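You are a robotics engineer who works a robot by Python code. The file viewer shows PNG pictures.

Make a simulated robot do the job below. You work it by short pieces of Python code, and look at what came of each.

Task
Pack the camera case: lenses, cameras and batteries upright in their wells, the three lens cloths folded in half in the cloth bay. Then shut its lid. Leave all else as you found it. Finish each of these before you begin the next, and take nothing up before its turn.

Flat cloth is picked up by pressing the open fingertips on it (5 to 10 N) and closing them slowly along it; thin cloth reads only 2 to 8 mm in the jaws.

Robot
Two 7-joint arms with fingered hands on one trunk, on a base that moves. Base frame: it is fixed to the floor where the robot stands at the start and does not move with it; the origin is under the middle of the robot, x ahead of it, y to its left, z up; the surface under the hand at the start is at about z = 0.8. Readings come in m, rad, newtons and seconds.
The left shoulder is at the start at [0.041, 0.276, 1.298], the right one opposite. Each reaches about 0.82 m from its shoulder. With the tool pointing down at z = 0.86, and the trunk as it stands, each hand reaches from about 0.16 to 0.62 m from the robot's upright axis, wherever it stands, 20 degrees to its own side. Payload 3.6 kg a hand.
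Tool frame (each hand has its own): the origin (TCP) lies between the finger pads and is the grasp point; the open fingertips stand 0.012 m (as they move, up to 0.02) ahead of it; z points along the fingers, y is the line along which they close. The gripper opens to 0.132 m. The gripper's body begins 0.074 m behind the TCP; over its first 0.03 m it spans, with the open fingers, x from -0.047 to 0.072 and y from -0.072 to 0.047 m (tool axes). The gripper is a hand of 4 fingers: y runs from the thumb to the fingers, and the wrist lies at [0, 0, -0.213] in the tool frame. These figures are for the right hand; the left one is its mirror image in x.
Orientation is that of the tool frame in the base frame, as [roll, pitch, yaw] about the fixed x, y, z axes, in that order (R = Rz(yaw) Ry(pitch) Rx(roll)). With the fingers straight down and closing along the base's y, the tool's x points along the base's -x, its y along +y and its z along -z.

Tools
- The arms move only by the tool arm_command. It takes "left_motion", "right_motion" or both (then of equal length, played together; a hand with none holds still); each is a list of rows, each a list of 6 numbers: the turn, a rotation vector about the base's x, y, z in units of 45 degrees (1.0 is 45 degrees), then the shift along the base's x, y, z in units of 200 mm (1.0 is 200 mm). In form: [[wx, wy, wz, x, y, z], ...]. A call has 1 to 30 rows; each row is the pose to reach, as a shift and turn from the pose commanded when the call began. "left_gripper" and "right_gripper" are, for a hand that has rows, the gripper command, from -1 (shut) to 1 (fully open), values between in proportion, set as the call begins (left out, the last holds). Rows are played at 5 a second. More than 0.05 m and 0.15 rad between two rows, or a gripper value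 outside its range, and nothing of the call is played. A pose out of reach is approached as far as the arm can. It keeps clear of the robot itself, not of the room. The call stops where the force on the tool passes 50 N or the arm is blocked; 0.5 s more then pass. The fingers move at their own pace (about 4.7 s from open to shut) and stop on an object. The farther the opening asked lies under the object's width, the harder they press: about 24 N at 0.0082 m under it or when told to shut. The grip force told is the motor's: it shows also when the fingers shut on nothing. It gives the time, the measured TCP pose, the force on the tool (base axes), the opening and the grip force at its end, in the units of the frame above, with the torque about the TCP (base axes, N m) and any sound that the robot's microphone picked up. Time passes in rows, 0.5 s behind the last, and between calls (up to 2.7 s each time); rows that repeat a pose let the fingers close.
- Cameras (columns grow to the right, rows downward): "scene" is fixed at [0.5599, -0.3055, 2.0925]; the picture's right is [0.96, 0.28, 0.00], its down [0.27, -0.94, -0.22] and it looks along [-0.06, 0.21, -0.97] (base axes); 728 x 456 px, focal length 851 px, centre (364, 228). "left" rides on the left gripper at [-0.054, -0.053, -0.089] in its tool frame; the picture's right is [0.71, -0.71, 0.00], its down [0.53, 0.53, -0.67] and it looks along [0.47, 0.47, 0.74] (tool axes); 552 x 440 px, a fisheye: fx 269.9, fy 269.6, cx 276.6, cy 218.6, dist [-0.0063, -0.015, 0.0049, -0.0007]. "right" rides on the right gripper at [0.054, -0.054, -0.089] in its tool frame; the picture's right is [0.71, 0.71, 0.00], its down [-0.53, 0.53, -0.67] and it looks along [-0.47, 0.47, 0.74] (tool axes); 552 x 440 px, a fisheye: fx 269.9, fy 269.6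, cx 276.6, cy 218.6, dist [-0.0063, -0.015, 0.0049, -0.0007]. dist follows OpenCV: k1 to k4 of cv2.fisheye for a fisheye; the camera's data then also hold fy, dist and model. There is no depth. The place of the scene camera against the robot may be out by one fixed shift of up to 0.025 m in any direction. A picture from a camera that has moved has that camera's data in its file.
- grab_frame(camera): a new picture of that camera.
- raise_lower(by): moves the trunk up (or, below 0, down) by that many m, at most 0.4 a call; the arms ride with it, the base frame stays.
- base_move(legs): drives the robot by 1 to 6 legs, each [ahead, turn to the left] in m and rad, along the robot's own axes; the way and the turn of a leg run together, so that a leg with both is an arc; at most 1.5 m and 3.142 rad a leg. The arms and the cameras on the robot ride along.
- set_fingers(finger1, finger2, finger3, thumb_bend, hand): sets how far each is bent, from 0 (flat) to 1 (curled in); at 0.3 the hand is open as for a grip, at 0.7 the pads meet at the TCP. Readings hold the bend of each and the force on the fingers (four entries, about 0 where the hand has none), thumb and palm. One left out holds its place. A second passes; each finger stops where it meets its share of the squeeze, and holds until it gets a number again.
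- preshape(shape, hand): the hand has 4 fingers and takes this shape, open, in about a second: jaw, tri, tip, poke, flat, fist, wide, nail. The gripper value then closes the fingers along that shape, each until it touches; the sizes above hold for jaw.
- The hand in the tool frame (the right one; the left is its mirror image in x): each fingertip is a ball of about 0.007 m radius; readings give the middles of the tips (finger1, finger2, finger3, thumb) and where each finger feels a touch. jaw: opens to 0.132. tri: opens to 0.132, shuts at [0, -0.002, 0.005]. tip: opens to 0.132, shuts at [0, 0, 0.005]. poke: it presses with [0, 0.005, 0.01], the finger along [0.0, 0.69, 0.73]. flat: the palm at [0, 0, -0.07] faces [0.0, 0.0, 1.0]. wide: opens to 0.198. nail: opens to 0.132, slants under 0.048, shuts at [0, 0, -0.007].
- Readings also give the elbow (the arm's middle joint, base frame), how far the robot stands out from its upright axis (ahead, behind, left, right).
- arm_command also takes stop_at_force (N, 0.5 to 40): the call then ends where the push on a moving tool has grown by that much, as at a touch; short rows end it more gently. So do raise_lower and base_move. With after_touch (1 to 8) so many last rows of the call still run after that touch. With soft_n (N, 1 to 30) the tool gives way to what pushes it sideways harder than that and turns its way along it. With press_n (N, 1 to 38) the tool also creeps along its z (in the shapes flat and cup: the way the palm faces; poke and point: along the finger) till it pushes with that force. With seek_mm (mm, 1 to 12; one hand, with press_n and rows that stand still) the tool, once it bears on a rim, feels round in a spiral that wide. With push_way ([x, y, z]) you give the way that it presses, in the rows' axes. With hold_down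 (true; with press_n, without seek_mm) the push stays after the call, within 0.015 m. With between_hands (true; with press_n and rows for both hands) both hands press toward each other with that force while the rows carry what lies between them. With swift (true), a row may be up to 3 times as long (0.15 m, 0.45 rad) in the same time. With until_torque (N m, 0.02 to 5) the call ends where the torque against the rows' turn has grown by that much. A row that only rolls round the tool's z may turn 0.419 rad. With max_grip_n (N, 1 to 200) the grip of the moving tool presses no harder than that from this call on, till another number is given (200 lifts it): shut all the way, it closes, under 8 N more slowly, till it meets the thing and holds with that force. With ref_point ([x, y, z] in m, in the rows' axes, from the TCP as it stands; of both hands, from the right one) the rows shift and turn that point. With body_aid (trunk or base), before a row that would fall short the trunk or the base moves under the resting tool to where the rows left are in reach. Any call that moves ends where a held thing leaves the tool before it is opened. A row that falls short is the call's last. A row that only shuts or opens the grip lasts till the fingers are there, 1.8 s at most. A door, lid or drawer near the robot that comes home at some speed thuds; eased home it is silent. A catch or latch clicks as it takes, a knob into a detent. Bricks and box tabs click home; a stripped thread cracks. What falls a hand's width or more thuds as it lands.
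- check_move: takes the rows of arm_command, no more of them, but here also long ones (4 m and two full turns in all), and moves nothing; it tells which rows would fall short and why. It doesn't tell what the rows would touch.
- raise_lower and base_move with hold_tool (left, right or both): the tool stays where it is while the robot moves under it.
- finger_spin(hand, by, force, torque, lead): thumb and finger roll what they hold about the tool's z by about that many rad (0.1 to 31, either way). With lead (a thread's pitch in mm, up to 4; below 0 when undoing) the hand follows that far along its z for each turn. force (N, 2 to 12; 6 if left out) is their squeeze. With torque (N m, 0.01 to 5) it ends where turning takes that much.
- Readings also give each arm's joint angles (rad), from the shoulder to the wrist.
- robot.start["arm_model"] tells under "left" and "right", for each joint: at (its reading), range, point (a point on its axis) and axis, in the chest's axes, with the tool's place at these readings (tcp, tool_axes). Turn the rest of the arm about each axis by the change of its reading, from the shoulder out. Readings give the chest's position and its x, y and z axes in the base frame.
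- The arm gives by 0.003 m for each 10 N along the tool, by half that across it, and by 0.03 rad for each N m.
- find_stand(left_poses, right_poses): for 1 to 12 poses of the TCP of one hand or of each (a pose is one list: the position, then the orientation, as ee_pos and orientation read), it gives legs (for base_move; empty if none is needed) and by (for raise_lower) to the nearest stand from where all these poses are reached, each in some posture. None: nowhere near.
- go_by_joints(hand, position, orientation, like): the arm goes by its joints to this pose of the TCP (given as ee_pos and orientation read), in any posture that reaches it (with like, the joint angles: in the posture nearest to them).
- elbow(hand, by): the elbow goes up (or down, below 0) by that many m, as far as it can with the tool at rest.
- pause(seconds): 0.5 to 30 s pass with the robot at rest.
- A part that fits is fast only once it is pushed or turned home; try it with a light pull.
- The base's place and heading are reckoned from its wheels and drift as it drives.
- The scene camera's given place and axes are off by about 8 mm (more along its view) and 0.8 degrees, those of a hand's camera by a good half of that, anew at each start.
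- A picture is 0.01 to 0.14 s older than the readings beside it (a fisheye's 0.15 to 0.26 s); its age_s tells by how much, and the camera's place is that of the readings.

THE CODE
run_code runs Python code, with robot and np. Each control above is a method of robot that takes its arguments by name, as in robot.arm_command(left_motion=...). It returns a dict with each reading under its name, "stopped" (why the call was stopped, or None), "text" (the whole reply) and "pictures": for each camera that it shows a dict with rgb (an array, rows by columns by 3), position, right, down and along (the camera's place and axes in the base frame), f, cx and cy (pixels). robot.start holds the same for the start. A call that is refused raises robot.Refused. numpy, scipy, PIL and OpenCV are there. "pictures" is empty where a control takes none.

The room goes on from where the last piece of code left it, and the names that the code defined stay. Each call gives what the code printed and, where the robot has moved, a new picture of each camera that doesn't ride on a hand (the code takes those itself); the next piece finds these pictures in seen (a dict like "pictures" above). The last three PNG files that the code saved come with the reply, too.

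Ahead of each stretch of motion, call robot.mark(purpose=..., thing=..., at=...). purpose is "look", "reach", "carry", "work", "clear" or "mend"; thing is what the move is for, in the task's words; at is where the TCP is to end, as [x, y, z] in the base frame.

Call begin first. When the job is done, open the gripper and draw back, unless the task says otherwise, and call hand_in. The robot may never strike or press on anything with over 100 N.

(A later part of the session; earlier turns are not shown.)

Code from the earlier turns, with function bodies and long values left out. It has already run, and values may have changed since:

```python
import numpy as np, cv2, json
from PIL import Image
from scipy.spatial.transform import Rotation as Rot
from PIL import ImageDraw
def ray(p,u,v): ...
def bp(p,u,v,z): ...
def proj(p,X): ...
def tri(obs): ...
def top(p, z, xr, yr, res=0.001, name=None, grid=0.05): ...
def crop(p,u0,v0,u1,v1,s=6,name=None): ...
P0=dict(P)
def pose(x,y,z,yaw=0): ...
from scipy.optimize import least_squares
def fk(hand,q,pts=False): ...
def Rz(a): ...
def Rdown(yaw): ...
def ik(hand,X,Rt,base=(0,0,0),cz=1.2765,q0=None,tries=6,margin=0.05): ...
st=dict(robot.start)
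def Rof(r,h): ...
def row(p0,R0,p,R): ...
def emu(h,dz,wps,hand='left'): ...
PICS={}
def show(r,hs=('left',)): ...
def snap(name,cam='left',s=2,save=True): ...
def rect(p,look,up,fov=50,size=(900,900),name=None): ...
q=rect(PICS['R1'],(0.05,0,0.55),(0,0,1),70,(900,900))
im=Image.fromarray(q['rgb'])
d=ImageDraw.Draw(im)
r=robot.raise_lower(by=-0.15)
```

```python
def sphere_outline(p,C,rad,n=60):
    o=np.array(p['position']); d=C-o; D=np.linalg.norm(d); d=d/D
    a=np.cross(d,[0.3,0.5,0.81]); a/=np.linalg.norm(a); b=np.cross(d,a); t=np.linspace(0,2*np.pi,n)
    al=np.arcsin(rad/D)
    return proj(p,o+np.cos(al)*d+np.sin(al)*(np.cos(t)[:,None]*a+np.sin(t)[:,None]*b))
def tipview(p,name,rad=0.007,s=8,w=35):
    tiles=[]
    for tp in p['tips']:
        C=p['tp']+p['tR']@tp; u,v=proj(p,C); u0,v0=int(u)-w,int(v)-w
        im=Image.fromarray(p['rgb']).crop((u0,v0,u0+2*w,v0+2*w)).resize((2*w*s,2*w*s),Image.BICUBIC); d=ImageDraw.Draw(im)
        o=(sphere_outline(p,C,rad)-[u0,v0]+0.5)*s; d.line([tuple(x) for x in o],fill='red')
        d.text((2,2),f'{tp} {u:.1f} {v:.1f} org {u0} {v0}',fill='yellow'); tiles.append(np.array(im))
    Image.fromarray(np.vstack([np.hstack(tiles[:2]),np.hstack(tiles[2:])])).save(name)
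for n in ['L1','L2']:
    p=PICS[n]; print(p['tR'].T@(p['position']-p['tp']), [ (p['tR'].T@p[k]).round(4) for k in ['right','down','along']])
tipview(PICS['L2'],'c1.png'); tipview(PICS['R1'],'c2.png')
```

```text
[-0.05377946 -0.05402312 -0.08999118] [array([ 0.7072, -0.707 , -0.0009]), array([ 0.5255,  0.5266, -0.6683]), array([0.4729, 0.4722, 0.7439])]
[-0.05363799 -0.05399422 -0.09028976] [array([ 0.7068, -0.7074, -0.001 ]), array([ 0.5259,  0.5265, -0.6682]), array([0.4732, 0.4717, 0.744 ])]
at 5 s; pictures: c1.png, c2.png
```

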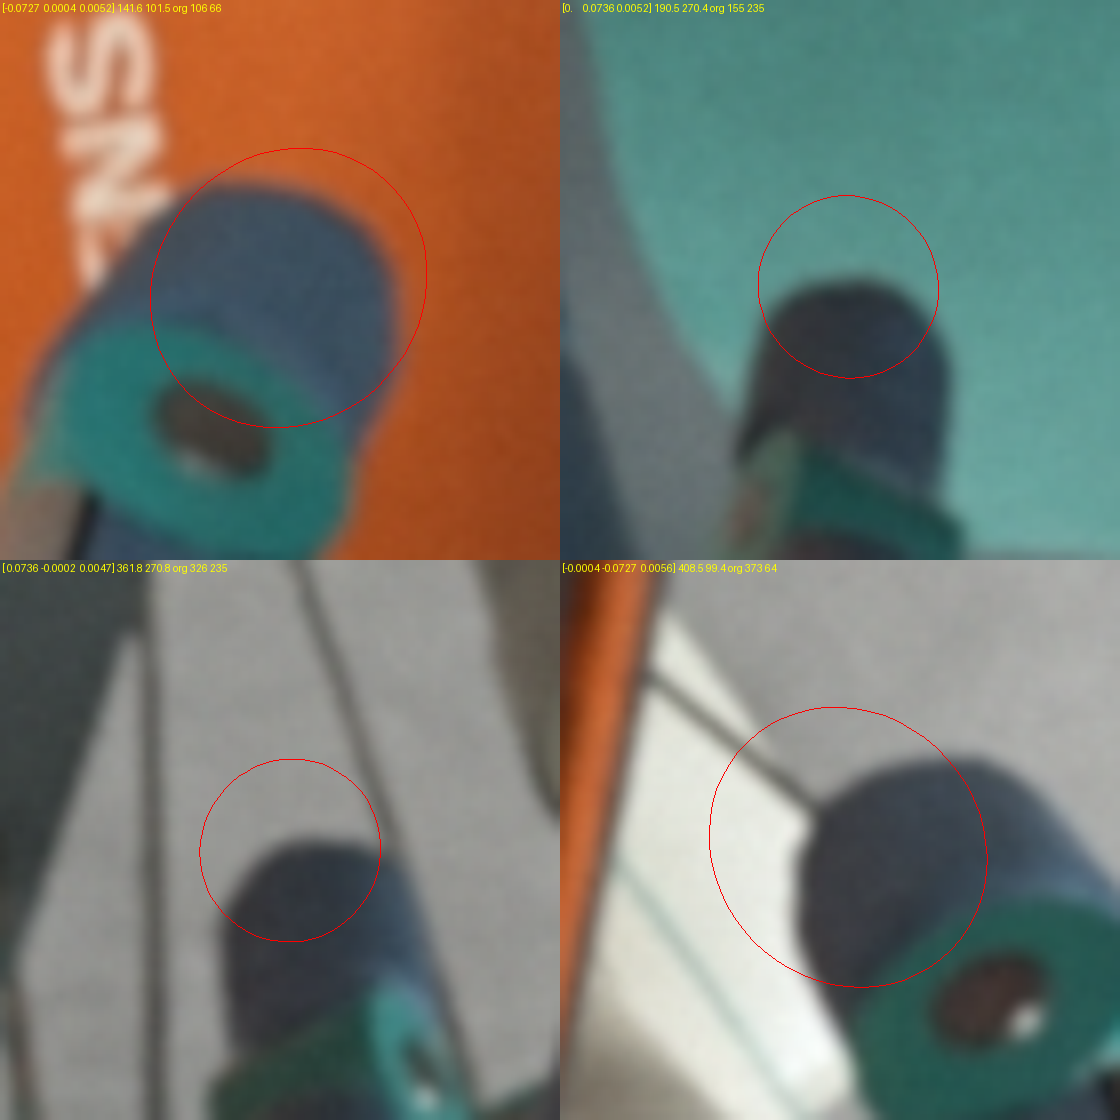

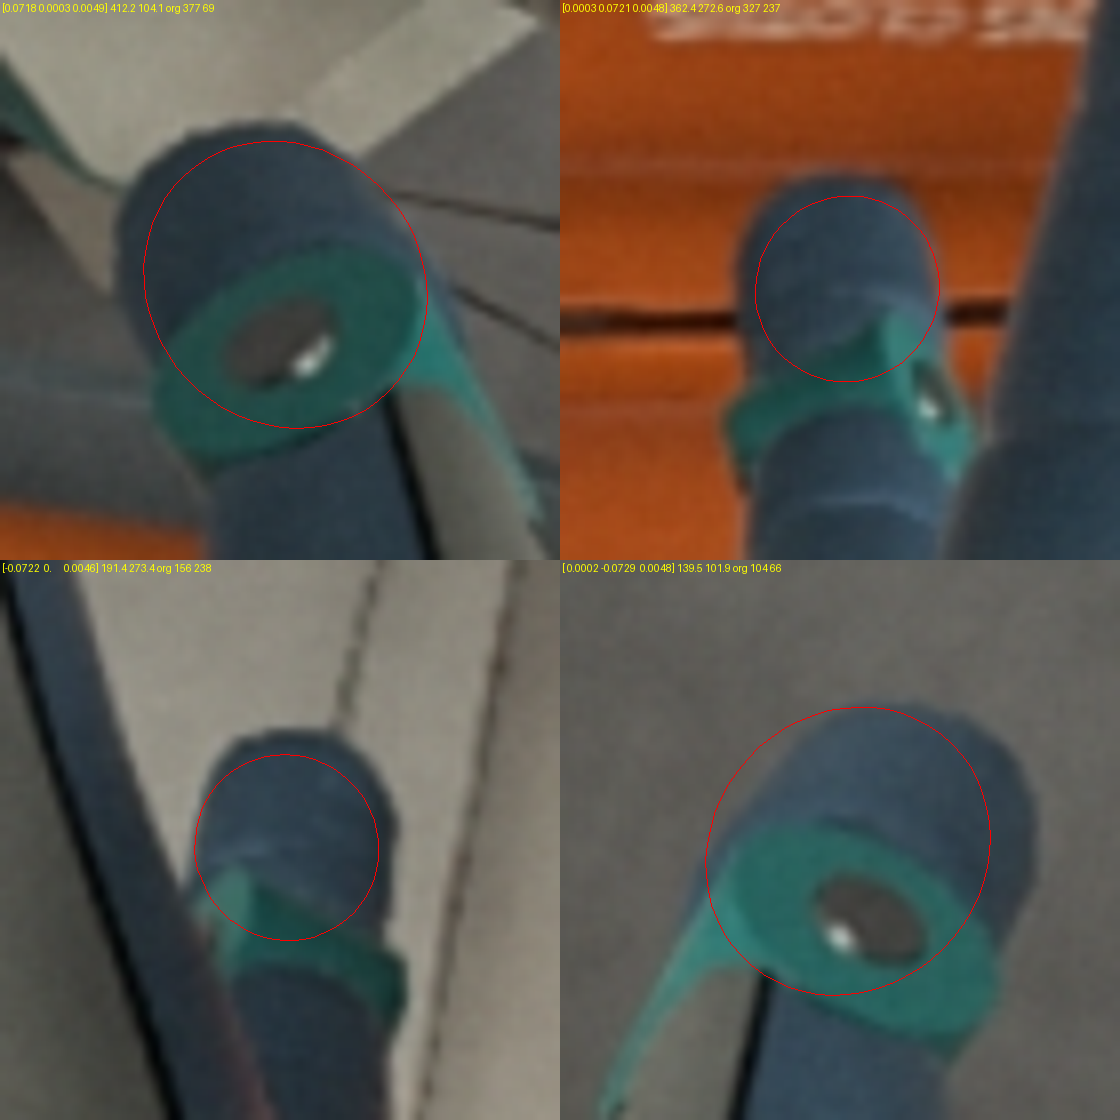

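```python
from scipy.ndimage import map_coordinates, gaussian_filter
def mount_of(p):
    return p['tR'].T@(p['position']-p['tp']), np.stack([p['tR'].T@p[k] for k in ['right','down','along']],1)
def nominal(cam,names):
    ms=[mount_of(PICS[n]) for n in names]; t=np.mean([m[0] for m in ms],0); U,_,Vt=np.linalg.svd(np.mean([m[1] for m in ms],0)); return t,U@Vt
NOM={'left':nominal('left',['L1','L2']),'right':nominal('right',['R1','R2'])}
def toolcam(cam,x):
    t,R=NOM[cam]; R=R@Rot.from_rotvec(x[3:6]).as_matrix(); q={k:P0[cam][k] for k in ['f','fy','cx','cy','dist','model']}
    q.update(position=t+x[:3],right=R[:,0],down=R[:,1],along=R[:,2]); return q
def edge_along(img,pt,n,w=4):
    s=np.arange(-w,w+0.01,0.25); xy=pt[None]+s[:,None]*n[None]
    prof=np.stack([map_coordinates(img[...,c],[xy[:,1],xy[:,0]],order=3,prefilter=False) for c in range(3)],1)
    g=np.linalg.norm(np.gradient(prof,axis=0),axis=1); i=np.argmax(g[2:-2])+2
    lo,hi=max(i-5,0),min(i+6,len(s)); ww=np.clip(g[lo:hi]-0.5*g[i],0,None)
    return pt+n*(s[lo:hi]@ww/ww.sum()), g[i]*4
man={'left':[((106,66),(0,0),[(160,215),(200,190),(250,184),(310,195),(360,225),(390,270),(399,320)]),
 ((155,235),(560,0),[(760,330),(785,295),(820,281),(860,277),(900,292),(935,330),(949,375)]),
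 ((326,235),(0,560),[(222,935),(235,890),(270,855),(310,840),(355,842),(390,857),(415,895)]),
 ((373,64),(560,560),[(797,890),(808,835),(845,790),(900,763),(960,755),(1005,770)])],
 'right':[((377,69),(0,0),[(115,250),(125,195),(165,150),(220,125),(280,122),(325,140)]),
 ((327,237),(560,0),[(735,260),(755,210),(795,180),(840,172),(885,180),(920,210),(935,250)]),
 ((156,238),(0,560),[(198,800),(215,762),(255,735),(300,728),(345,740),(380,775),(396,825)]),
 ((104,66),(560,560),[(800,740),(840,712),(890,703),(950,713),(1000,750),(1030,800),(1035,850)])]}
TIPS={'left':np.array([[-.073,0,.005],[0,.073,.005],[.073,0,.005],[0,-.073,.005]]),'right':np.array([[.073,0,.005],[0,.073,.005],[-.073,0,.005],[0,-.073,.005]])}
TIPOBS={}
for cam,names in [('left',['L1','L2']),('right',['R1','R2'])]:
    imgs=[P0[cam]['rgb'].astype(float)]+[PICS[n]['rgb'].astype(float) for n in names]
    obs=[]
    for i,(org,off,pts) in enumerate(man[cam]):
        pts=(np.array(pts)-off)/8+org-0.5
        A=np.c_[2*pts,np.ones(len(pts))]; c=np.linalg.lstsq(A,(pts**2).sum(1),rcond=None)[0][:2]
        for pt in pts:
            n=(pt-c)/np.linalg.norm(pt-c); es=[edge_along(im,pt,n,3) for im in imgs]
            w=np.array([e[1] for e in es])**2; obs.append((i,(np.array([e[0] for e in es])*w[:,None]).sum(0)/w.sum()))
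    TIPOBS[cam]=obs
def tipres(cam,x,rad):
    q=toolcam(cam,x); out=[]
    for i,uv in TIPOBS[cam]:
        d=ray(q,*uv); out.append(np.linalg.norm(np.cross(TIPS[cam][i]-q['position'],d))-rad)
    return np.array(out)
MNT={}
for cam in ['left','right']:
    s=least_squares(lambda x: np.r_[tipres(cam,x,x[6])/0.0003,x[:3]/0.004,x[3:6]/0.008,(x[6]-0.007)/0.0005],np.r_[np.zeros(6),0.007])
    print(cam,(s.x[:3]*1000).round(1),np.degrees(s.x[3:6]).round(2),s.x[6],'rms mm',np.std(tipres(cam,s.x,s.x[6]))*1000, 'sd',np.sqrt(np.diag(np.linalg.inv(s.jac.T@s.jac))).round(4))
    MNT[cam]=s.x[:6]
```

```text
left [-0.5  0.5  7.7] [ 0.29 -0.24  0.04] 0.007629316908448315 rms mm 0.1113847006409808 sd [0.0004 0.0004 0.0004 0.0027 0.0029 0.0016 0.0002]
right [ 0.2 -1.7 -3.4] [0.12 0.36 0.11] 0.007751154018342116 rms mm 0.10874723176105797 sd [0.0004 0.0004 0.0004 0.0028 0.003  0.0018 0.0001]
at 5 s; pictures: none, as the robot has not moved
```

```python
for n,c in [('L0','left'),('R0','right')]:
    p=dict(P0[c]); p['tp']=np.array(robot.start[c+'_ee_pos']); p['tR']=Rof(robot.start,c); p['cam']=c; PICS[n]=p
PICS['S0']=dict(P0['scene'],cam='scene')
SC=np.zeros(6)
def cal(p,mnt=None,sc=None):
    if isinstance(p,str): p=PICS[p]
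    q=dict(p); A=np.stack([p['right'],p['down'],p['along']],1).astype(float)
    if p['cam']=='scene':
        x=SC if sc is None else sc; q['position']=np.array(p['position'])+x[:3]
    else:
        x=MNT[p['cam']] if mnt is None else mnt; q['position']=np.array(p['position'])+p['tR']@x[:3]
    U,_,Vt=np.linalg.svd(A); A=U@Vt@Rot.from_rotvec(x[3:6]).as_matrix()
    q['right'],q['down'],q['along']=A[:,0],A[:,1],A[:,2]
    return q
ims=[np.array(top(cal(n),0.845,(0.2,0.42),(-0.45,0.0),0.0007)) for n in ['L0','L1','L2','R0','R1','S1']]
Image.fromarray(np.vstack([np.hstack(ims[0:2]),np.hstack(ims[2:4]),np.hstack(ims[4:6])])).save('c1.png')
```

```text
at 5 s; pictures: c1.png
```

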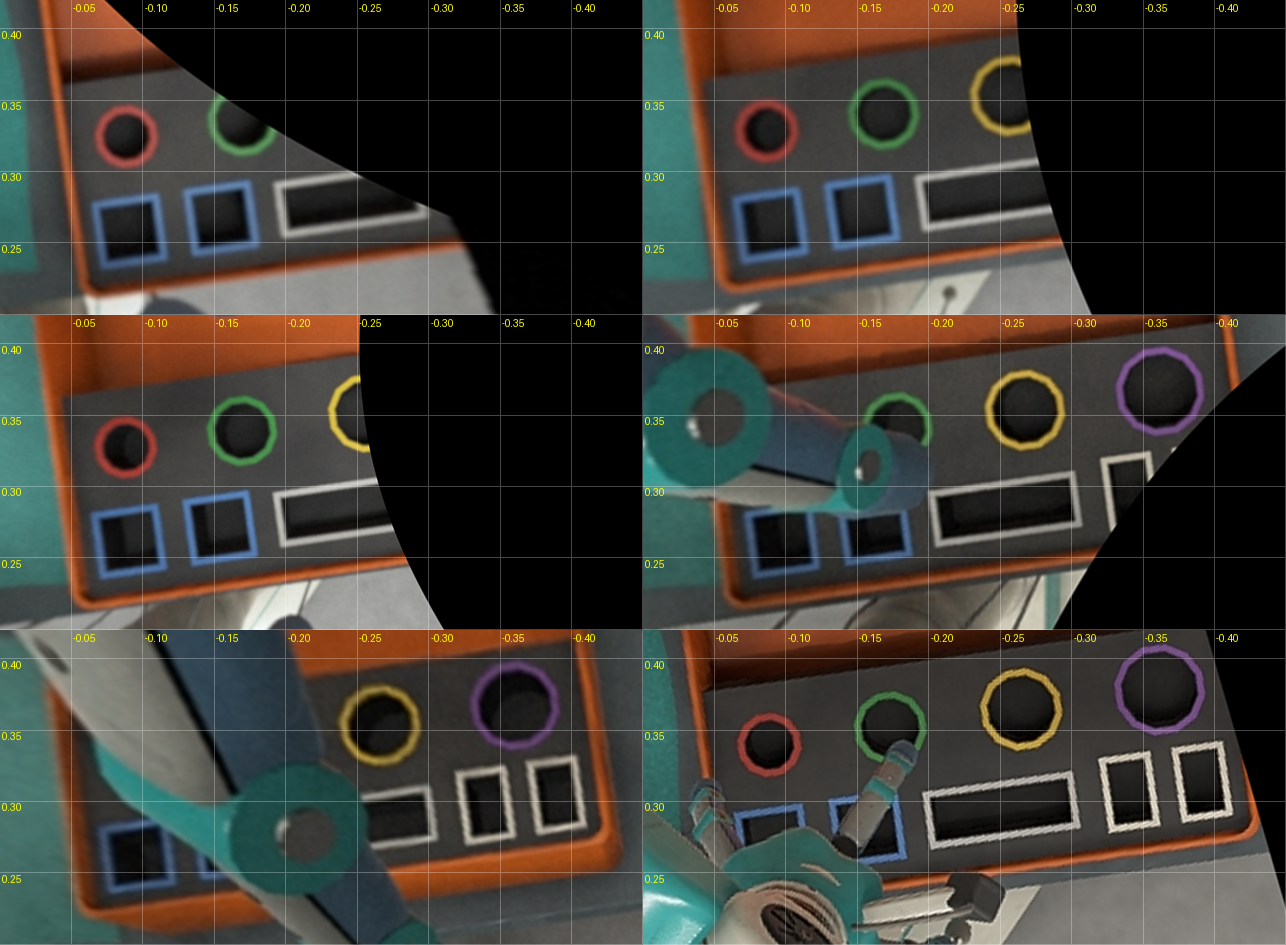

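```python
def samp(p,X):
    uv=proj(p,X); img=p['rgb'].astype(np.float32)
    out=np.stack([map_coordinates(img[...,c],[uv[...,1],uv[...,0]],order=1,mode='constant',cval=np.nan) for c in range(3)],-1)
    return out
def outline(shape,n=48):
    if shape[0]=='c':
        t=np.linspace(0,2*np.pi,n,endpoint=False); N=np.c_[np.cos(t),np.sin(t)]; return N*shape[1],N
    a,b=shape[1:3]; pts=[];N=[]
    for s in (1,-1):
        for t in np.linspace(-1,1,max(6,int(b/0.002))): pts.append([s*a,t*(b-0.004)]); N.append([s,0])
        for t in np.linspace(-1,1,max(6,int(a/0.002))): pts.append([t*(a-0.004),s*b]); N.append([0,s])
    return np.array(pts),np.array(N,float)
def score(rgb,col):
    r,g,b=rgb[...,0],rgb[...,1],rgb[...,2]
    return {'red':r-np.maximum(g,b),'green':g-np.maximum(r,b),'yellow':np.minimum(r,g)-b,'purple':np.minimum(r*1.2,b)-g,'blue':b-r,'white':np.minimum(np.minimum(r,g),b)-70}[col]
def fitrim(p,c,z,shape,col,yaw=0.133,w=0.008,thr=18,freeyaw=True):
    c=np.array(c[:2],float); sh=list(shape)
    for it,ww in enumerate([w,0.005,0.0045]):
        pts,N=outline(sh); R2=Rz(yaw)[:2,:2]; s=np.arange(-ww,ww+1e-6,0.00025)
        XY=(pts[:,None]+s[None,:,None]*N[:,None])@R2.T+c
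        sc=score(samp(p,np.concatenate([XY,np.full(XY.shape[:2]+(1,),z)],-1)),col)
        good=[];off=[]
        for i in range(len(pts)):
            v=sc[i]
            if np.isnan(v).any(): continue
            m=v.max(); base=max(v[0],v[-1])
            if m<thr or m-base<0.45*m: continue
            wv=np.clip(v-(base+m)/2,0,None); good.append(i); off.append(s@wv/wv.sum())
        if len(good)<12: return None
        pg,Ng,off=pts[good],N[good],np.array(off)
        if sh[0]=='c': A=np.c_[Ng,np.ones(len(good))]
        else: A=np.c_[Ng,abs(Ng[:,0]),abs(Ng[:,1]),(-pg[:,1]*Ng[:,0]+pg[:,0]*Ng[:,1])*(1 if freeyaw else 0)]
        reg=np.diag([0.02,0.02,0.3] if sh[0]=='c' else [0.02,0.02,0.3,0.3,0.001])
        x=least_squares(lambda x:np.r_[A@x-off,reg@x]*1000,np.zeros(A.shape[1]),loss='soft_l1',f_scale=0.4).x
        c=c+R2@x[:2]; sh[1]+=x[2]
        if sh[0]!='c': sh[2]+=x[3]; yaw+=x[4]
    return dict(c=c,shape=sh,yaw=yaw,frac=len(good)/len(pts),rms=np.std(A@x-off),uv=proj(p,[c[0],c[1],z]))
WD={'red':((0.328,-0.088),('c',0.019),'red'),'green':((0.339,-0.170),('c',0.0215),'green'),'yellow':((0.352,-0.26),('c',0.025),'yellow'),'purple':((0.366,-0.358),('c',0.028),'purple'),
 'blue1':((0.262,-0.091),('r',0.0215,0.0215),'blue'),'blue2':((0.271,-0.155),('r',0.0215,0.0215),'blue'),'bar':((0.283,-0.248),('r',0.017,0.049),'white'),'b1':((0.296,-0.339),('r',0.023,0.015),'white'),'b2':((0.303,-0.389),('r',0.023,0.015),'white')}
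OBS=[]
for n in ['L0','L1','L2','R0','R1','R2','S0','S1','S2']:
    p=cal(n); d0=np.array({'S':[0.011,0],'R':[0,-0.004],'L':[0,0]}[n[0]])
    for k,(c,sh,col) in WD.items():
        f=fitrim(p,np.array(c)+d0,0.845,sh,col)
        if f and f['frac']>0.7:
            print(n,k,f['c'].round(4),np.round(f['shape'][1:],4),round(f['yaw'],3),round(f['frac'],2),round(f['rms']*1000,2))
            if f['frac']>0.8 and f['rms']<0.0006: OBS.append((n,k,f['uv']))
```

```text
L0 red [ 0.3247 -0.0882] [0.0189] 0.133 1.0 0.09
L0 blue1 [ 0.2585 -0.0905] [0.0212 0.0213] 0.14 0.88 0.11
L0 blue2 [ 0.2676 -0.1546] [0.0212 0.0212] 0.141 0.85 0.07
L0 bar [ 0.2802 -0.2451] [0.0175 0.0492] 0.14 0.7 0.06
L1 red [ 0.3288 -0.0864] [0.0188] 0.133 1.0 0.09
L1 green [ 0.3406 -0.1682] [0.0219] 0.133 1.0 0.12
L1 blue1 [ 0.2626 -0.0889] [0.0212 0.0213] 0.139 0.88 0.14
L1 blue2 [ 0.272 -0.153] [0.0212 0.0213] 0.146 0.93 0.1
L1 bar [ 0.2851 -0.2434] [0.0174 0.049 ] 0.144 0.8 0.06
L2 red [ 0.3277 -0.0877] [0.0189] 0.133 1.0 0.12
L2 green [ 0.3392 -0.1691] [0.0219] 0.133 1.0 0.16
L2 blue1 [ 0.2619 -0.0899] [0.0212 0.0213] 0.142 1.0 0.1
L2 blue2 [ 0.2712 -0.1539] [0.0212 0.0212] 0.143 1.0 0.06
L2 bar [ 0.2841 -0.244 ] [0.0173 0.049 ] 0.143 0.7 0.03
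R0 yellow [ 0.3537 -0.2671] [0.0253] 0.133 1.0 0.17
R0 purple [ 0.367  -0.3616] [0.0283] 0.133 1.0 0.23
R0 blue1 [ 0.262  -0.0971] [0.021  0.0214] 0.118 0.88 0.3
R0 bar [ 0.2846 -0.2533] [0.0176 0.0498] 0.14 1.0 0.06
R1 yellow [ 0.3536 -0.2659] [0.025] 0.133 0.92 0.14
R1 purple [ 0.3673 -0.3602] [0.028] 0.133 1.0 0.21
R1 b1 [ 0.2977 -0.3396] [0.0235 0.0156] 0.143 1.0 0.15
R1 b2 [ 0.3049 -0.3893] [0.0234 0.0156] 0.14 1.0 0.19
R2 purple [ 0.3637 -0.3612] [0.0277] 0.133 0.75 0.35
R2 b1 [ 0.2955 -0.3411] [0.0231 0.015 ] 0.142 0.81 0.23
R2 b2 [ 0.3023 -0.3898] [0.023  0.0154] 0.141 1.0 0.09
S0 red [ 0.3399 -0.0881] [0.0197] 0.133 1.0 0.12
S0 green [ 0.3518 -0.1727] [0.0228] 0.133 1.0 0.16
S0 blue1 [ 0.2717 -0.0905] [0.022 0.022] 0.14 1.0 0.07
S0 blue2 [ 0.2811 -0.1568] [0.022  0.0221] 0.141 1.0 0.09
S0 bar [ 0.2943 -0.2505] [0.0179 0.0509] 0.14 0.94 0.2
S1 red [ 0.3399 -0.0881] [0.0197] 0.133 1.0 0.13
S1 green [ 0.3518 -0.1728] [0.0228] 0.133 0.83 0.19
S1 yellow [ 0.3648 -0.2645] [0.0259] 0.133 1.0 0.22
S1 purple [ 0.3785 -0.3613] [0.029] 0.133 1.0 0.25
S1 bar [ 0.2943 -0.2506] [0.018  0.0509] 0.141 1.0 0.14
S1 b1 [ 0.307  -0.3402] [0.0241 0.0159] 0.139 1.0 0.13
S1 b2 [ 0.3142 -0.3912] [0.0241 0.0159] 0.139 1.0 0.17
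S2 red [ 0.3398 -0.0879] [0.0198] 0.133 0.77 0.35
S2 yellow [ 0.3648 -0.2645] [0.0259] 0.133 1.0 0.21
S2 purple [ 0.3785 -0.3613] [0.029] 0.133 1.0 0.25
S2 bar [ 0.2944 -0.2505] [0.0179 0.0509] 0.139 0.82 0.46
S2 b1 [ 0.307  -0.3402] [0.0241 0.0159] 0.139 1.0 0.13
S2 b2 [ 0.3143 -0.3912] [0.0241 0.0159] 0.139 1.0 0.18
at 5 s; pictures: none, as the robot has not moved
```

```python
qq=rect(PICS['R1'],(0.5,0.45,0.83),(0,0,1),28,(1000,700))
def viaq(q,p,u,v): return proj(p,np.array(q['position'])+ray(q,u,v))
R1c=cal('R1')
for k,(u,v),(ub,vb) in [('green',(587,390),(586,478)),('yellow',(476,340),(474,430)),('red',(543,297),(541,365)),('purple',(363,241),(364,320)),('batt',(373,290),(374,372))]:
    b=bp(R1c,*viaq(qq,PICS['R1'],ub,vb),0.8); d=ray(R1c,*viaq(qq,PICS['R1'],u,v)); o=R1c['position']
    t=np.linalg.norm((b-o)[:2])/np.linalg.norm(d[:2]); print(k,b.round(3),(o+t*d).round(3))
print(tri([(R1c,*viaq(qq,PICS['R1'],543,297)),(cal('L0'),62.5,208)]))
print(tri([(R1c,*viaq(qq,PICS['R1'],363,241)),(cal('L0'),75.5,248.5)]))
print(tri([(R1c,*viaq(qq,PICS['R1'],587,390)),(cal('L0'),91,172)]))
from scipy.interpolate import CubicSpline, PchipInterpolator
from scipy.spatial.transform import Slerp
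CMD={h:(np.array(st[h+'_ee_pos']),Rof(st,h)) for h in ['left','right']}
def path(hand,wps,v=0.04,w=0.12,n=None,ease=True):
    # wps: list of (pos, R); smooth curve through them
    p0,R0=CMD[hand]; Ps=np.array([p0]+[np.array(a,float) for a,_ in wps]); Rs=[R0]+[b for _,b in wps]
    seg=[max(np.linalg.norm(Ps[i+1]-Ps[i])/v,np.linalg.norm(Rot.from_matrix(Rs[i+1]@Rs[i].T).as_rotvec())/w,1e-3) for i in range(len(wps))]
    T=np.r_[0,np.cumsum(seg)]; f=PchipInterpolator(T,Ps); sl=Slerp(T,Rot.from_matrix(Rs))
    N=n or max(2,int(np.ceil(T[-1]*1.05+(1.5 if ease else 0))))
    while True:
        u=np.arange(1,N+1)/N
        if ease and N>3:
            sp=np.minimum(1,np.minimum(np.arange(1,N+1),np.arange(N,0,-1))/2.3); u=np.cumsum(sp)/sp.sum()
        tt=np.clip(u*T[-1],0,T[-1]); X=f(tt); Rm=sl(tt).as_matrix()
        dx=np.linalg.norm(np.diff(np.vstack([p0,X]),axis=0),axis=1).max()
        dr=max(np.linalg.norm(Rot.from_matrix(a@b.T).as_rotvec()) for a,b in zip(Rm,[R0]+list(Rm[:-1])))
        if (dx<0.049 and dr<0.147) or n: break
        N+=1
    return [row(p0,R0,x,R) for x,R in zip(X,Rm)],(X[-1],Rm[-1])
def g_of(w): return float(np.clip(2*w/0.132-1,-1,1))
def sync(h): CMD[h]=(np.array(st[h+'_ee_pos']),Rof(st,h))
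def go(hand,wps,width=None,v=0.04,w=0.12,hold=0,check=True,n=None,ease=True,quiet=False,**kw):
    rows,end=path(hand,wps,v,w,n,ease); rows+= [rows[-1]]*hold
    assert len(rows)<=30,len(rows)
    if check:
        t=robot.check_move(**{hand+'_motion':rows})['text']
        if not t.startswith('every'): print('CHECK:',t[:500]); return None
    a={hand+'_motion':rows}
    if width is not None: a[hand+'_gripper']=g_of(width)
    r=robot.arm_command(**a,**kw); show(r,(hand,))
    if r['stopped'] or kw.get('press_n') or kw.get('soft_n') or np.linalg.norm(np.array(r[hand+'_ee_pos'])-end[0])>0.006: sync(hand)
    else: CMD[hand]=end
    return r
print(CMD)
```

```text
green [0.503 0.353 0.8  ] [0.503 0.353 0.848]
yellow [0.474 0.436 0.8  ] [0.475 0.435 0.851]
red [0.546 0.516 0.8  ] [0.547 0.516 0.842]
purple [0.475 0.633 0.8  ] [0.475 0.633 0.851]
batt [0.452 0.541 0.8  ] [0.452 0.541 0.85 ]
(array([0.54527604, 0.51395971, 0.84290793]), [0.000867416469853339, 0.0008674164698533676])
(array([0.47601827, 0.63247546, 0.85077286]), [0.0008688214858932466, 0.0008688214858932815])
(array([0.50330607, 0.35067557, 0.84826109]), [0.0010661596897534682, 0.0010661596897535255])
{'left': (array([ 0.3127, -0.1643,  0.9794]), array([[-0.83001992,  0.55771677, -0.00435135],
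       [ 0.55766113,  0.83001248,  0.00966118],
       [ 0.00899988,  0.0055924 , -0.99994386]])), 'right': (array([ 0.1987, -0.4856,  0.9609]), array([[-8.31146878e-01,  5.55981262e-01, -8.92765719e-03],
       [ 5.56008874e-01,  8.31176011e-01, -7.56341408e-04],
       [ 6.99994283e-03, -5.59248742e-03, -9.99959862e-01]]))}
at 5 s; pictures: none, as the robot has not moved
```

```python
Y0=-0.645
robot.mark(purpose='reach',thing='green lens',at=[0.503,0.352,0.91])
r=go('left',[((0.42,-0.01,0.975),Rdown(Y0)),((0.485,0.2,0.955),Rdown(Y0)),((0.503,0.352,0.915),Rdown(Y0))],width=0.075)
snap('L3');
```

```text
stopped: None t 9.4 base [0.0144, 0.0213, -0.59] chest [0.0218, 0.0175, 1.1269]
left p [0.5021, 0.3513, 0.916] o [-3.136, 0.0, 2.496] F [-0.2, -0.2, 0.0] T [0.04, -0.01, 0.0] w 0.0749 gf 0.1 ff [0.0, 0.0, 0.0, 0.0, 0.0, 0.0]
   q [0.922, 2.267, -1.396, 2.22, -1.304, 0.984, -1.506] elbow [0.299, 0.4909, 1.2837]
at 9 s; pictures: scene, L3.png
```

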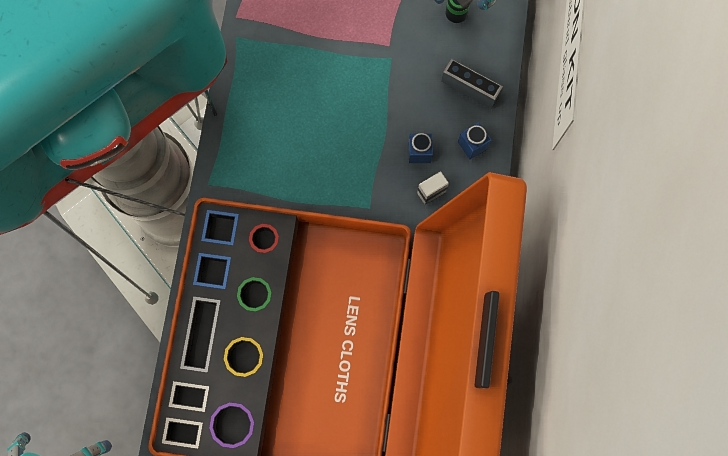

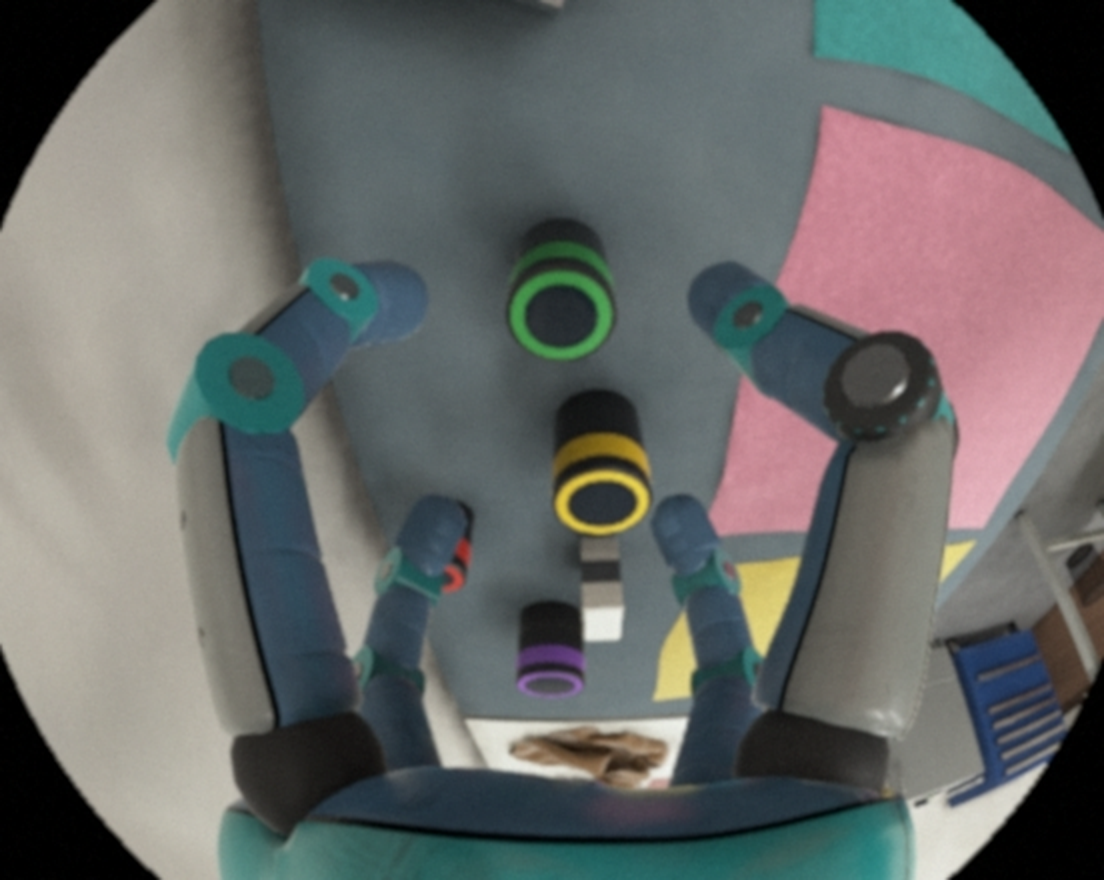

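```python
snap('S3','scene',save=False)
p=cal('L3')
for z in [0.845,0.85,0.855]:
    for k,c,r0 in [('green',(0.503,0.352),0.014),('yellow',(0.474,0.436),0.017),('purple',(0.475,0.633),0.02)]:
        f=fitrim(p,c,z,('c',r0),k,w=0.007)
        if f: print(z,k,f['c'].round(4),np.round(f['shape'][1:],4),round(f['frac'],2),round(f['rms']*1000,2),f['uv'].round(1))
a=top(p,0.85,(0.43,0.6),(0.29,0.7),0.0003,grid=0.01); a.save('c1.png')
a=top(p,0.80,(0.43,0.6),(0.29,0.7),0.0003,grid=0.01); a.save('c2.png')
tipview(cal('L3'),'c3.png')
```

```text
0.845 green [0.4998 0.3588] [0.0141] 1.0 0.05 [280.1 158.1]
0.85 green [0.5003 0.3561] [0.0136] 1.0 0.05 [280.1 158.1]
0.85 yellow [0.4707 0.4401] [0.017] 1.0 0.09 [300.8 251.8]
0.855 green [0.5007 0.3534] [0.0132] 1.0 0.04 [280.1 158.1]
0.855 yellow [0.4722 0.4346] [0.0164] 1.0 0.09 [300.8 251.8]
at 9 s; pictures: c1.png, c2.png, c3.png
```

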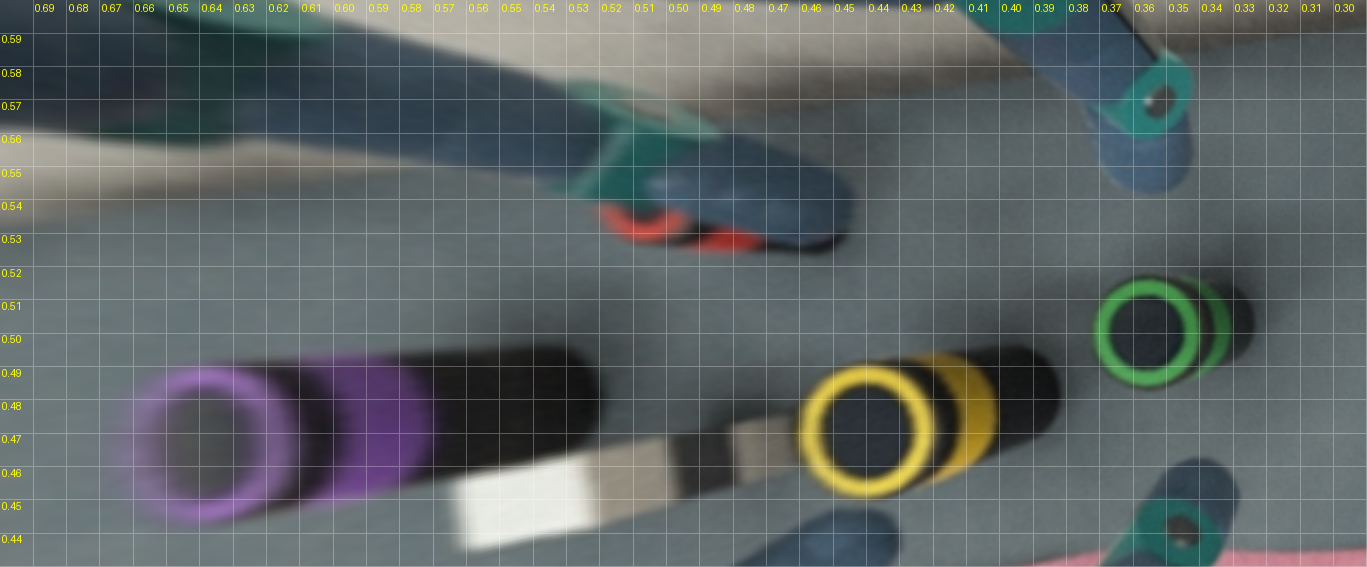

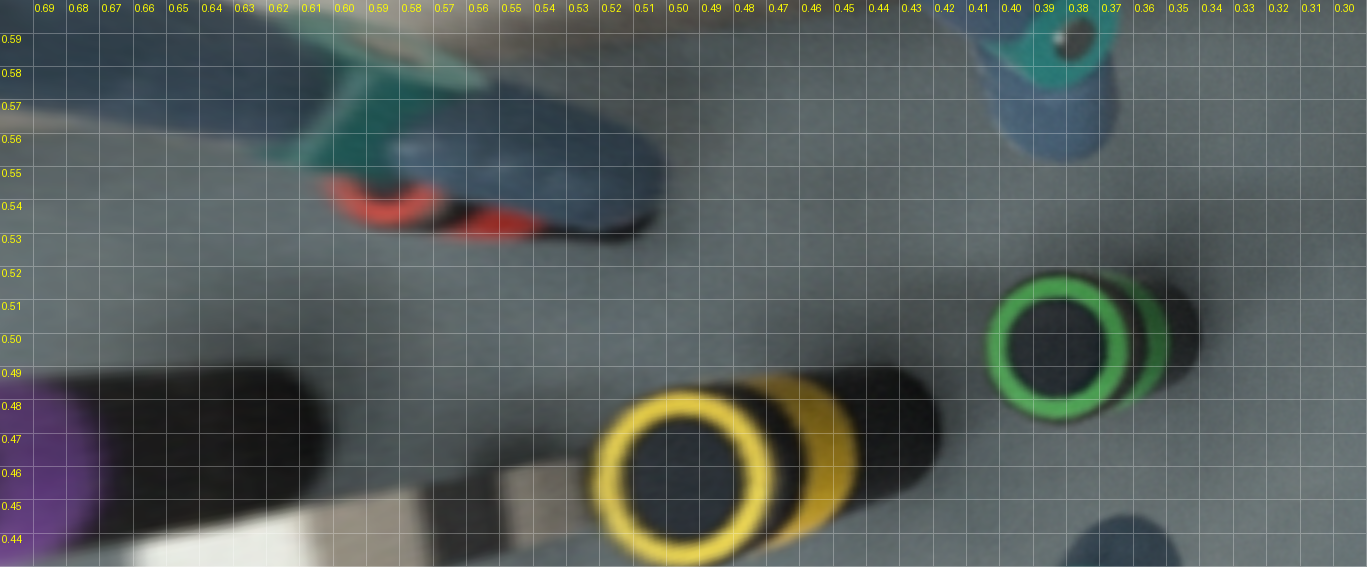

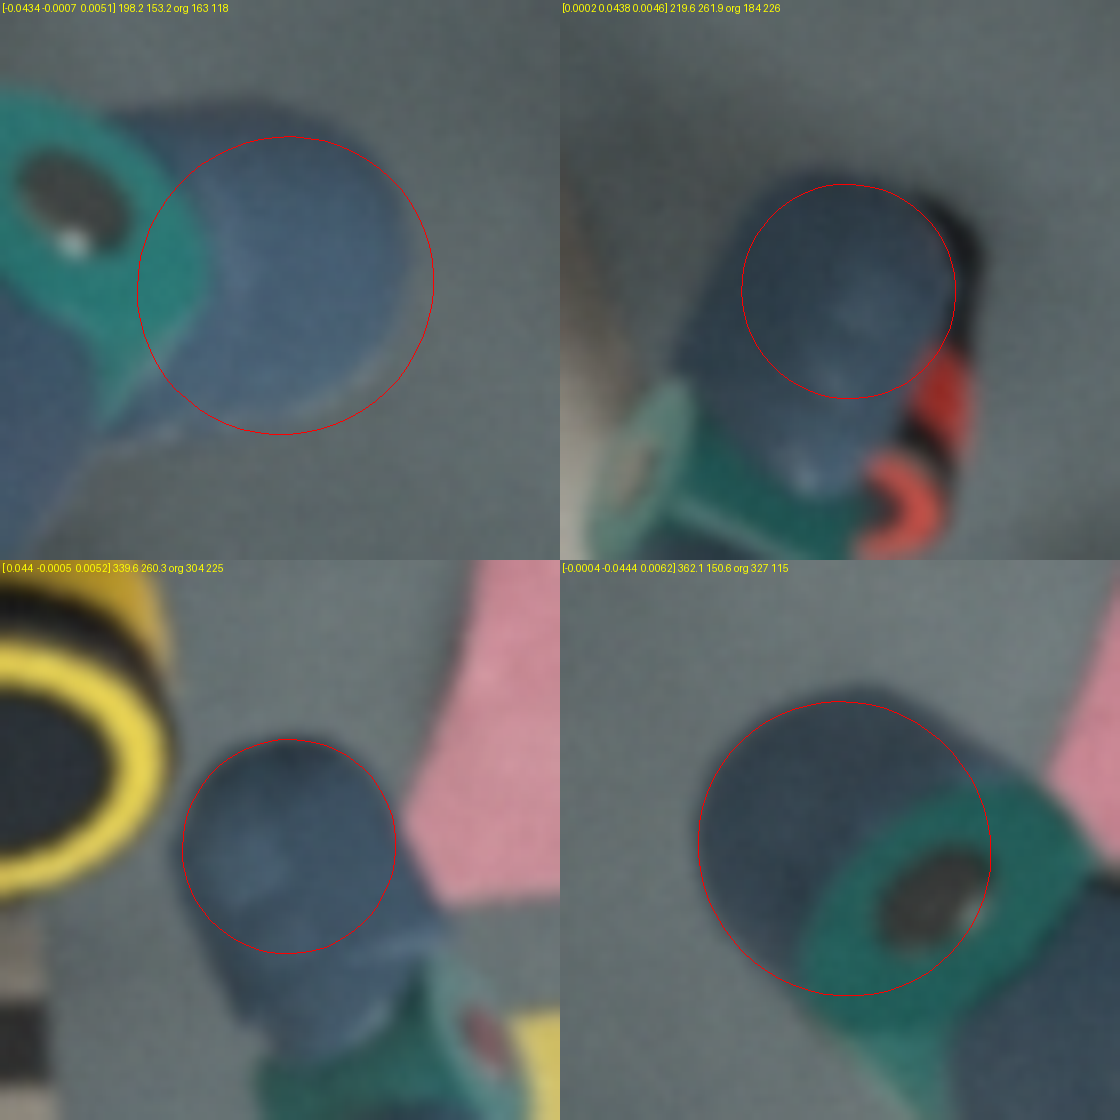

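```python
def grip(hand,width=0.0,n=1,**kw):
    r=robot.arm_command(**{hand+'_motion':[[0]*6]*n,hand+'_gripper':g_of(width)},**kw); show(r,(hand,)); print('   tips',r[hand+'_fingertips']); return r
robot.mark(purpose='reach',thing='green lens',at=[0.5003,0.3558,0.847])
r=go('left',[((0.5005,0.3555,0.885),Rdown(Y0)),((0.5003,0.3558,0.847),Rdown(Y0))],width=0.052,v=0.02)
snap('L4')
p=cal('L4'); print([ (z,fitrim(p,(0.5003,0.3558),z,('c',0.0136),'green',w=0.006)['c'].round(4)) for z in (0.848,0.851,0.854)])
f3=fitrim(cal('L3'),(0.5003,0.3558),0.851,('c',0.0136),'green');f4=fitrim(p,(0.5003,0.3558),0.851,('c',0.0136),'green')
print(tri([(cal('L3'),*f3['uv']),(p,*f4['uv'])]),f3['shape'],f4['shape'])
```

```text
stopped: None t 10.8 base [0.0144, 0.0213, -0.59] chest [0.0219, 0.0176, 1.1269]
left p [0.4997, 0.3557, 0.8481] o [-3.136, 0.0, 2.496] F [-0.2, -0.1, 0.2] T [0.01, -0.02, 0.0] w 0.0521 gf 0.0 ff [0.0, 0.0, 0.1, 0.1, 0.0, 0.1]
   q [0.815, 2.135, -1.497, 2.19, -1.466, 0.796, -1.414] elbow [0.335, 0.4872, 1.262]
[(0.848, array([0.5018, 0.3534])), (0.851, array([0.5021, 0.3508])), (0.854, array([0.5024, 0.3481]))]
(array([0.49978583, 0.36324222, 0.83681289]), [0.0006738198703395494, 0.000673819870339723]) ['c', np.float64(0.013547215210115001)] ['c', np.float64(0.012472231533221039)]
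at 11 s; pictures: scene, L4.png
```

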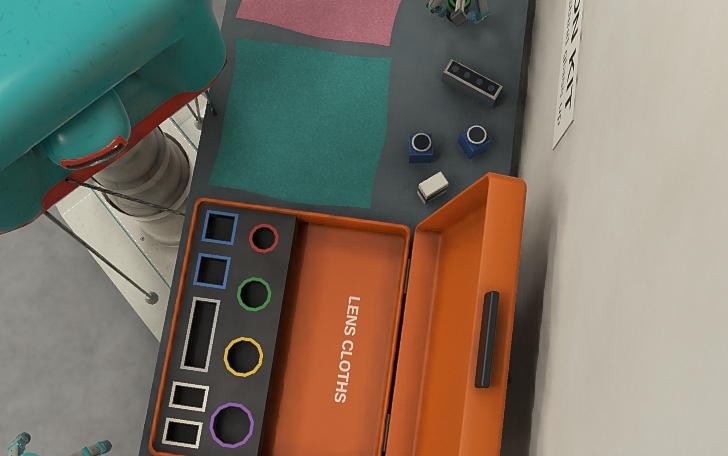

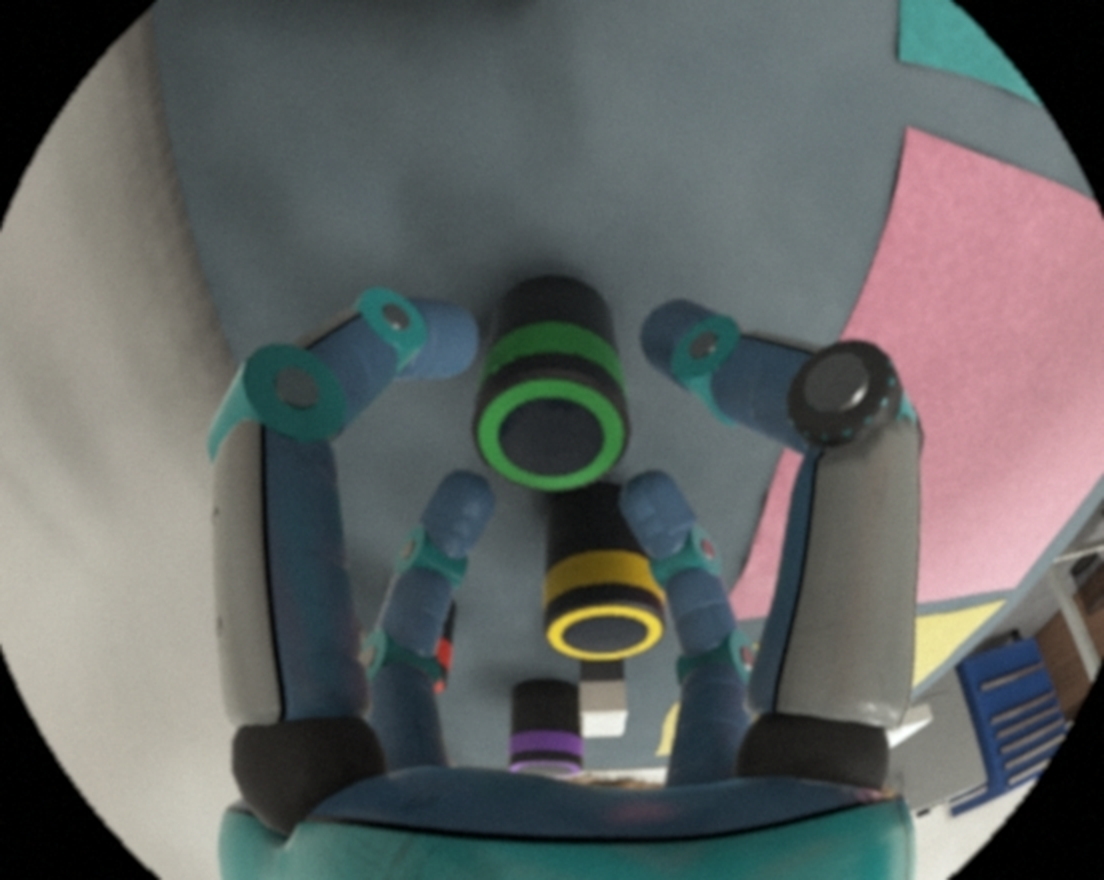

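```python
r=robot.grab_frame(camera='left'); print(r['text'][-300:], r['pictures']['left']['position'], PICS['L4']['position'], r['pictures']['left']['age_s'],PICS['L4']['age_s'])
snap('L4b',save=False)
p=cal('L4b'); f4=fitrim(p,(0.502,0.351),0.851,('c',0.0125),'green'); print(f4)
print(tri([(cal('L3'),*f3['uv']),(p,*f4['uv'])]))
tiles=[]
for n,(u,v) in [('L0',(154,157)),('L1',(202,254)),('L3',(411,53)),('L4b',(454,63)),('L0',(155,148)),('L1',(197,249)),('L3',(407,28)),('L4b',(450,30))]:
    tiles.append(np.array(crop(PICS[n],u-15,v-15,u+15,v+15,11)))
Image.fromarray(np.vstack([np.hstack(tiles[:4]),np.hstack(tiles[4:])])).save('c1.png')
```

```text
taken [0.5106 0.2805 0.9385] [0.5106 0.2805 0.9385] 0.237 0.237
{'c': array([0.50210039, 0.35077612]), 'shape': ['c', np.float64(0.01247633355792147)], 'yaw': 0.133, 'frac': 1.0, 'rms': np.float64(6.488964539002255e-05), 'uv': array([275.10393725, 219.18503839])}
(array([0.49978477, 0.36324862, 0.83680098]), [0.0006738247112236093, 0.0006738247112238786])
at 11 s; pictures: c1.png
```

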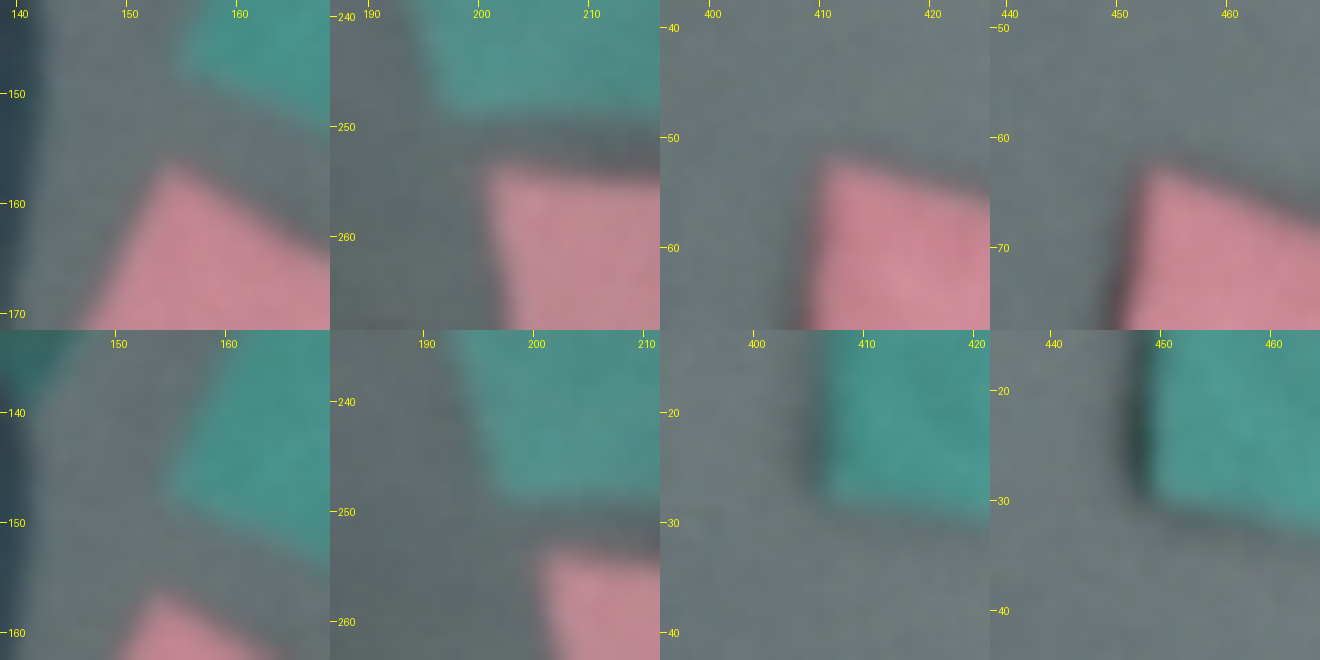

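```python
pk={'L0':(153.7,155.7),'L1':(200.4,253.0),'L3':(410.2,51.5),'L4b':(452.8,62.2)}
tl={'L0':(154.2,147.7),'L1':(196.5,248.9),'L3':(406.0,28.6),'L4b':(449.0,29.8)}
for D in (pk,tl):
    for pair in [('L0','L3'),('L1','L3'),('L1','L4b'),('L3','L4b'),('L0','L1','L3','L4b')]:
        X,e=tri([(cal(n),*D[n]) for n in pair]); print(pair,X.round(4),np.round(e,4))
y3=fitrim(cal('L3'),(0.4707,0.4401),0.85,('c',0.017),'yellow')
for z in [0.83,0.835,0.84,0.845,0.85]:
    c3=bp(cal('L3'),*y3['uv'],z); c4=bp(cal('L4b'),302,314,z)
    f=fitrim(cal('L4b'),c4,z,('c',0.017),'yellow'); print(z,c3.round(4), f and (f['c'].round(4),f['shape']), 0.017*(0.9985-z)/(0.9985-0.85))
print(cal('L3')['position'],cal('L4b')['position'])
print(tri([(R1c,*viaq(qq,PICS['R1'],587,390)),(cal('L3'),*f3['uv'])]))
print(tri([(R1c,*viaq(qq,PICS['R1'],587,390)),(cal('L4b'),*f4['uv'])]))
# FK check of the told poses
for q,ch,tp in [([0.922,2.267,-1.396,2.22,-1.304,0.984,-1.506],0,PICS['L3']['tp']),([0.815,2.135,-1.497,2.19,-1.466,0.796,-1.414],0,PICS['L4']['tp'])]:
    x,A=fk('left',q); C=np.array(st['chest axes']).T; print(C@x+st['chest position'],tp)
```

```text
('L0', 'L3') [0.4143 0.271  0.7994] [0.0014 0.0014]
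('L1', 'L3') [0.4159 0.2708 0.8012] [0.002 0.002]
('L1', 'L4b') [0.4176 0.2731 0.7983] [0.0005 0.0005]
('L3', 'L4b') [0.4006 0.2716 0.775 ] [0.0005 0.0005]
('L0', 'L1', 'L3', 'L4b') [0.4158 0.2719 0.7987] [0.0013 0.002  0.0029 0.0019]
('L0', 'L3') [0.4224 0.2545 0.8002] [0.001 0.001]
('L1', 'L3') [0.4247 0.2545 0.8035] [0.0018 0.0018]
('L1', 'L4b') [0.4267 0.2568 0.8005] [0.0002 0.0002]
('L3', 'L4b') [0.4094 0.2521 0.7743] [0. 0.]
('L0', 'L1', 'L3', 'L4b') [0.4244 0.2554 0.8004] [0.0019 0.0024 0.0026 0.0021]
0.83 [0.4649 0.4621 0.83  ] (array([0.4646, 0.4697]), ['c', np.float64(0.020052116163654772)]) 0.01928956228956229
0.835 [0.4664 0.4566 0.835 ] (array([0.4669, 0.4604]), ['c', np.float64(0.019106170766638265)]) 0.01871717171717172
0.84 [0.4678 0.4511 0.84  ] (array([0.4692, 0.451 ]), ['c', np.float64(0.018118104224658534)]) 0.018144781144781148
0.845 [0.4693 0.4456 0.845 ] (array([0.4715, 0.4416]), ['c', np.float64(0.01712165007453107)]) 0.017572390572390573
0.85 [0.4707 0.4401 0.85  ] (array([0.4739, 0.4323]), ['c', np.float64(0.01612328855774597)]) 0.017
[0.51362234 0.27614917 0.99860824] [0.51132234 0.28054917 0.93080824]
(array([0.50203705, 0.3556195 , 0.84801153]), [0.00231157796057139, 0.0023115779605713724])
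(array([0.50230146, 0.35220042, 0.84865818]), [0.0006451583880065754, 0.0006451583880063896])
[0.50192852 0.35195842 0.91780507] [0.5021 0.3513 0.916 ]
[0.49901669 0.35663788 0.84971064] [0.4997 0.3557 0.8481]
at 11 s; pictures: none, as the robot has not moved
```

```python
r=robot.pause(seconds=0.5); show(r)
snap('L4c',save=False)
p=cal('L4c'); f4=fitrim(p,(0.502,0.351),0.851,('c',0.0125),'green'); print(f4,p['position'],p['age_s'])
print(tri([(cal('L3'),*f3['uv']),(p,*f4['uv'])]))
```

```text
stopped: None t 11.3 base [0.0144, 0.0213, -0.59] chest [0.0218, 0.0175, 1.1269]
left p [0.4997, 0.3555, 0.8485] o [-3.136, 0.0, 2.496] F [-0.1, 0.0, 0.2] T [0.0, -0.01, 0.0] w 0.0521 gf 0.1 ff [0.0, 0.0, 0.0, 0.0, 0.0, 0.0]
   q [0.815, 2.136, -1.496, 2.192, -1.466, 0.796, -1.414] elbow [0.335, 0.4872, 1.262]
{'c': array([0.50117691, 0.35416268]), 'shape': ['c', np.float64(0.01323074556881756)], 'yaw': 0.133, 'frac': 1.0, 'rms': np.float64(6.296882223261875e-05), 'uv': array([276.09039844, 225.35013734])} [0.51122234 0.28034917 0.93120824] 0.245
(array([0.50037131, 0.35764657, 0.84719417]), [0.00032899121705150106, 0.00032899121705167757])
at 11 s; pictures: scene
```

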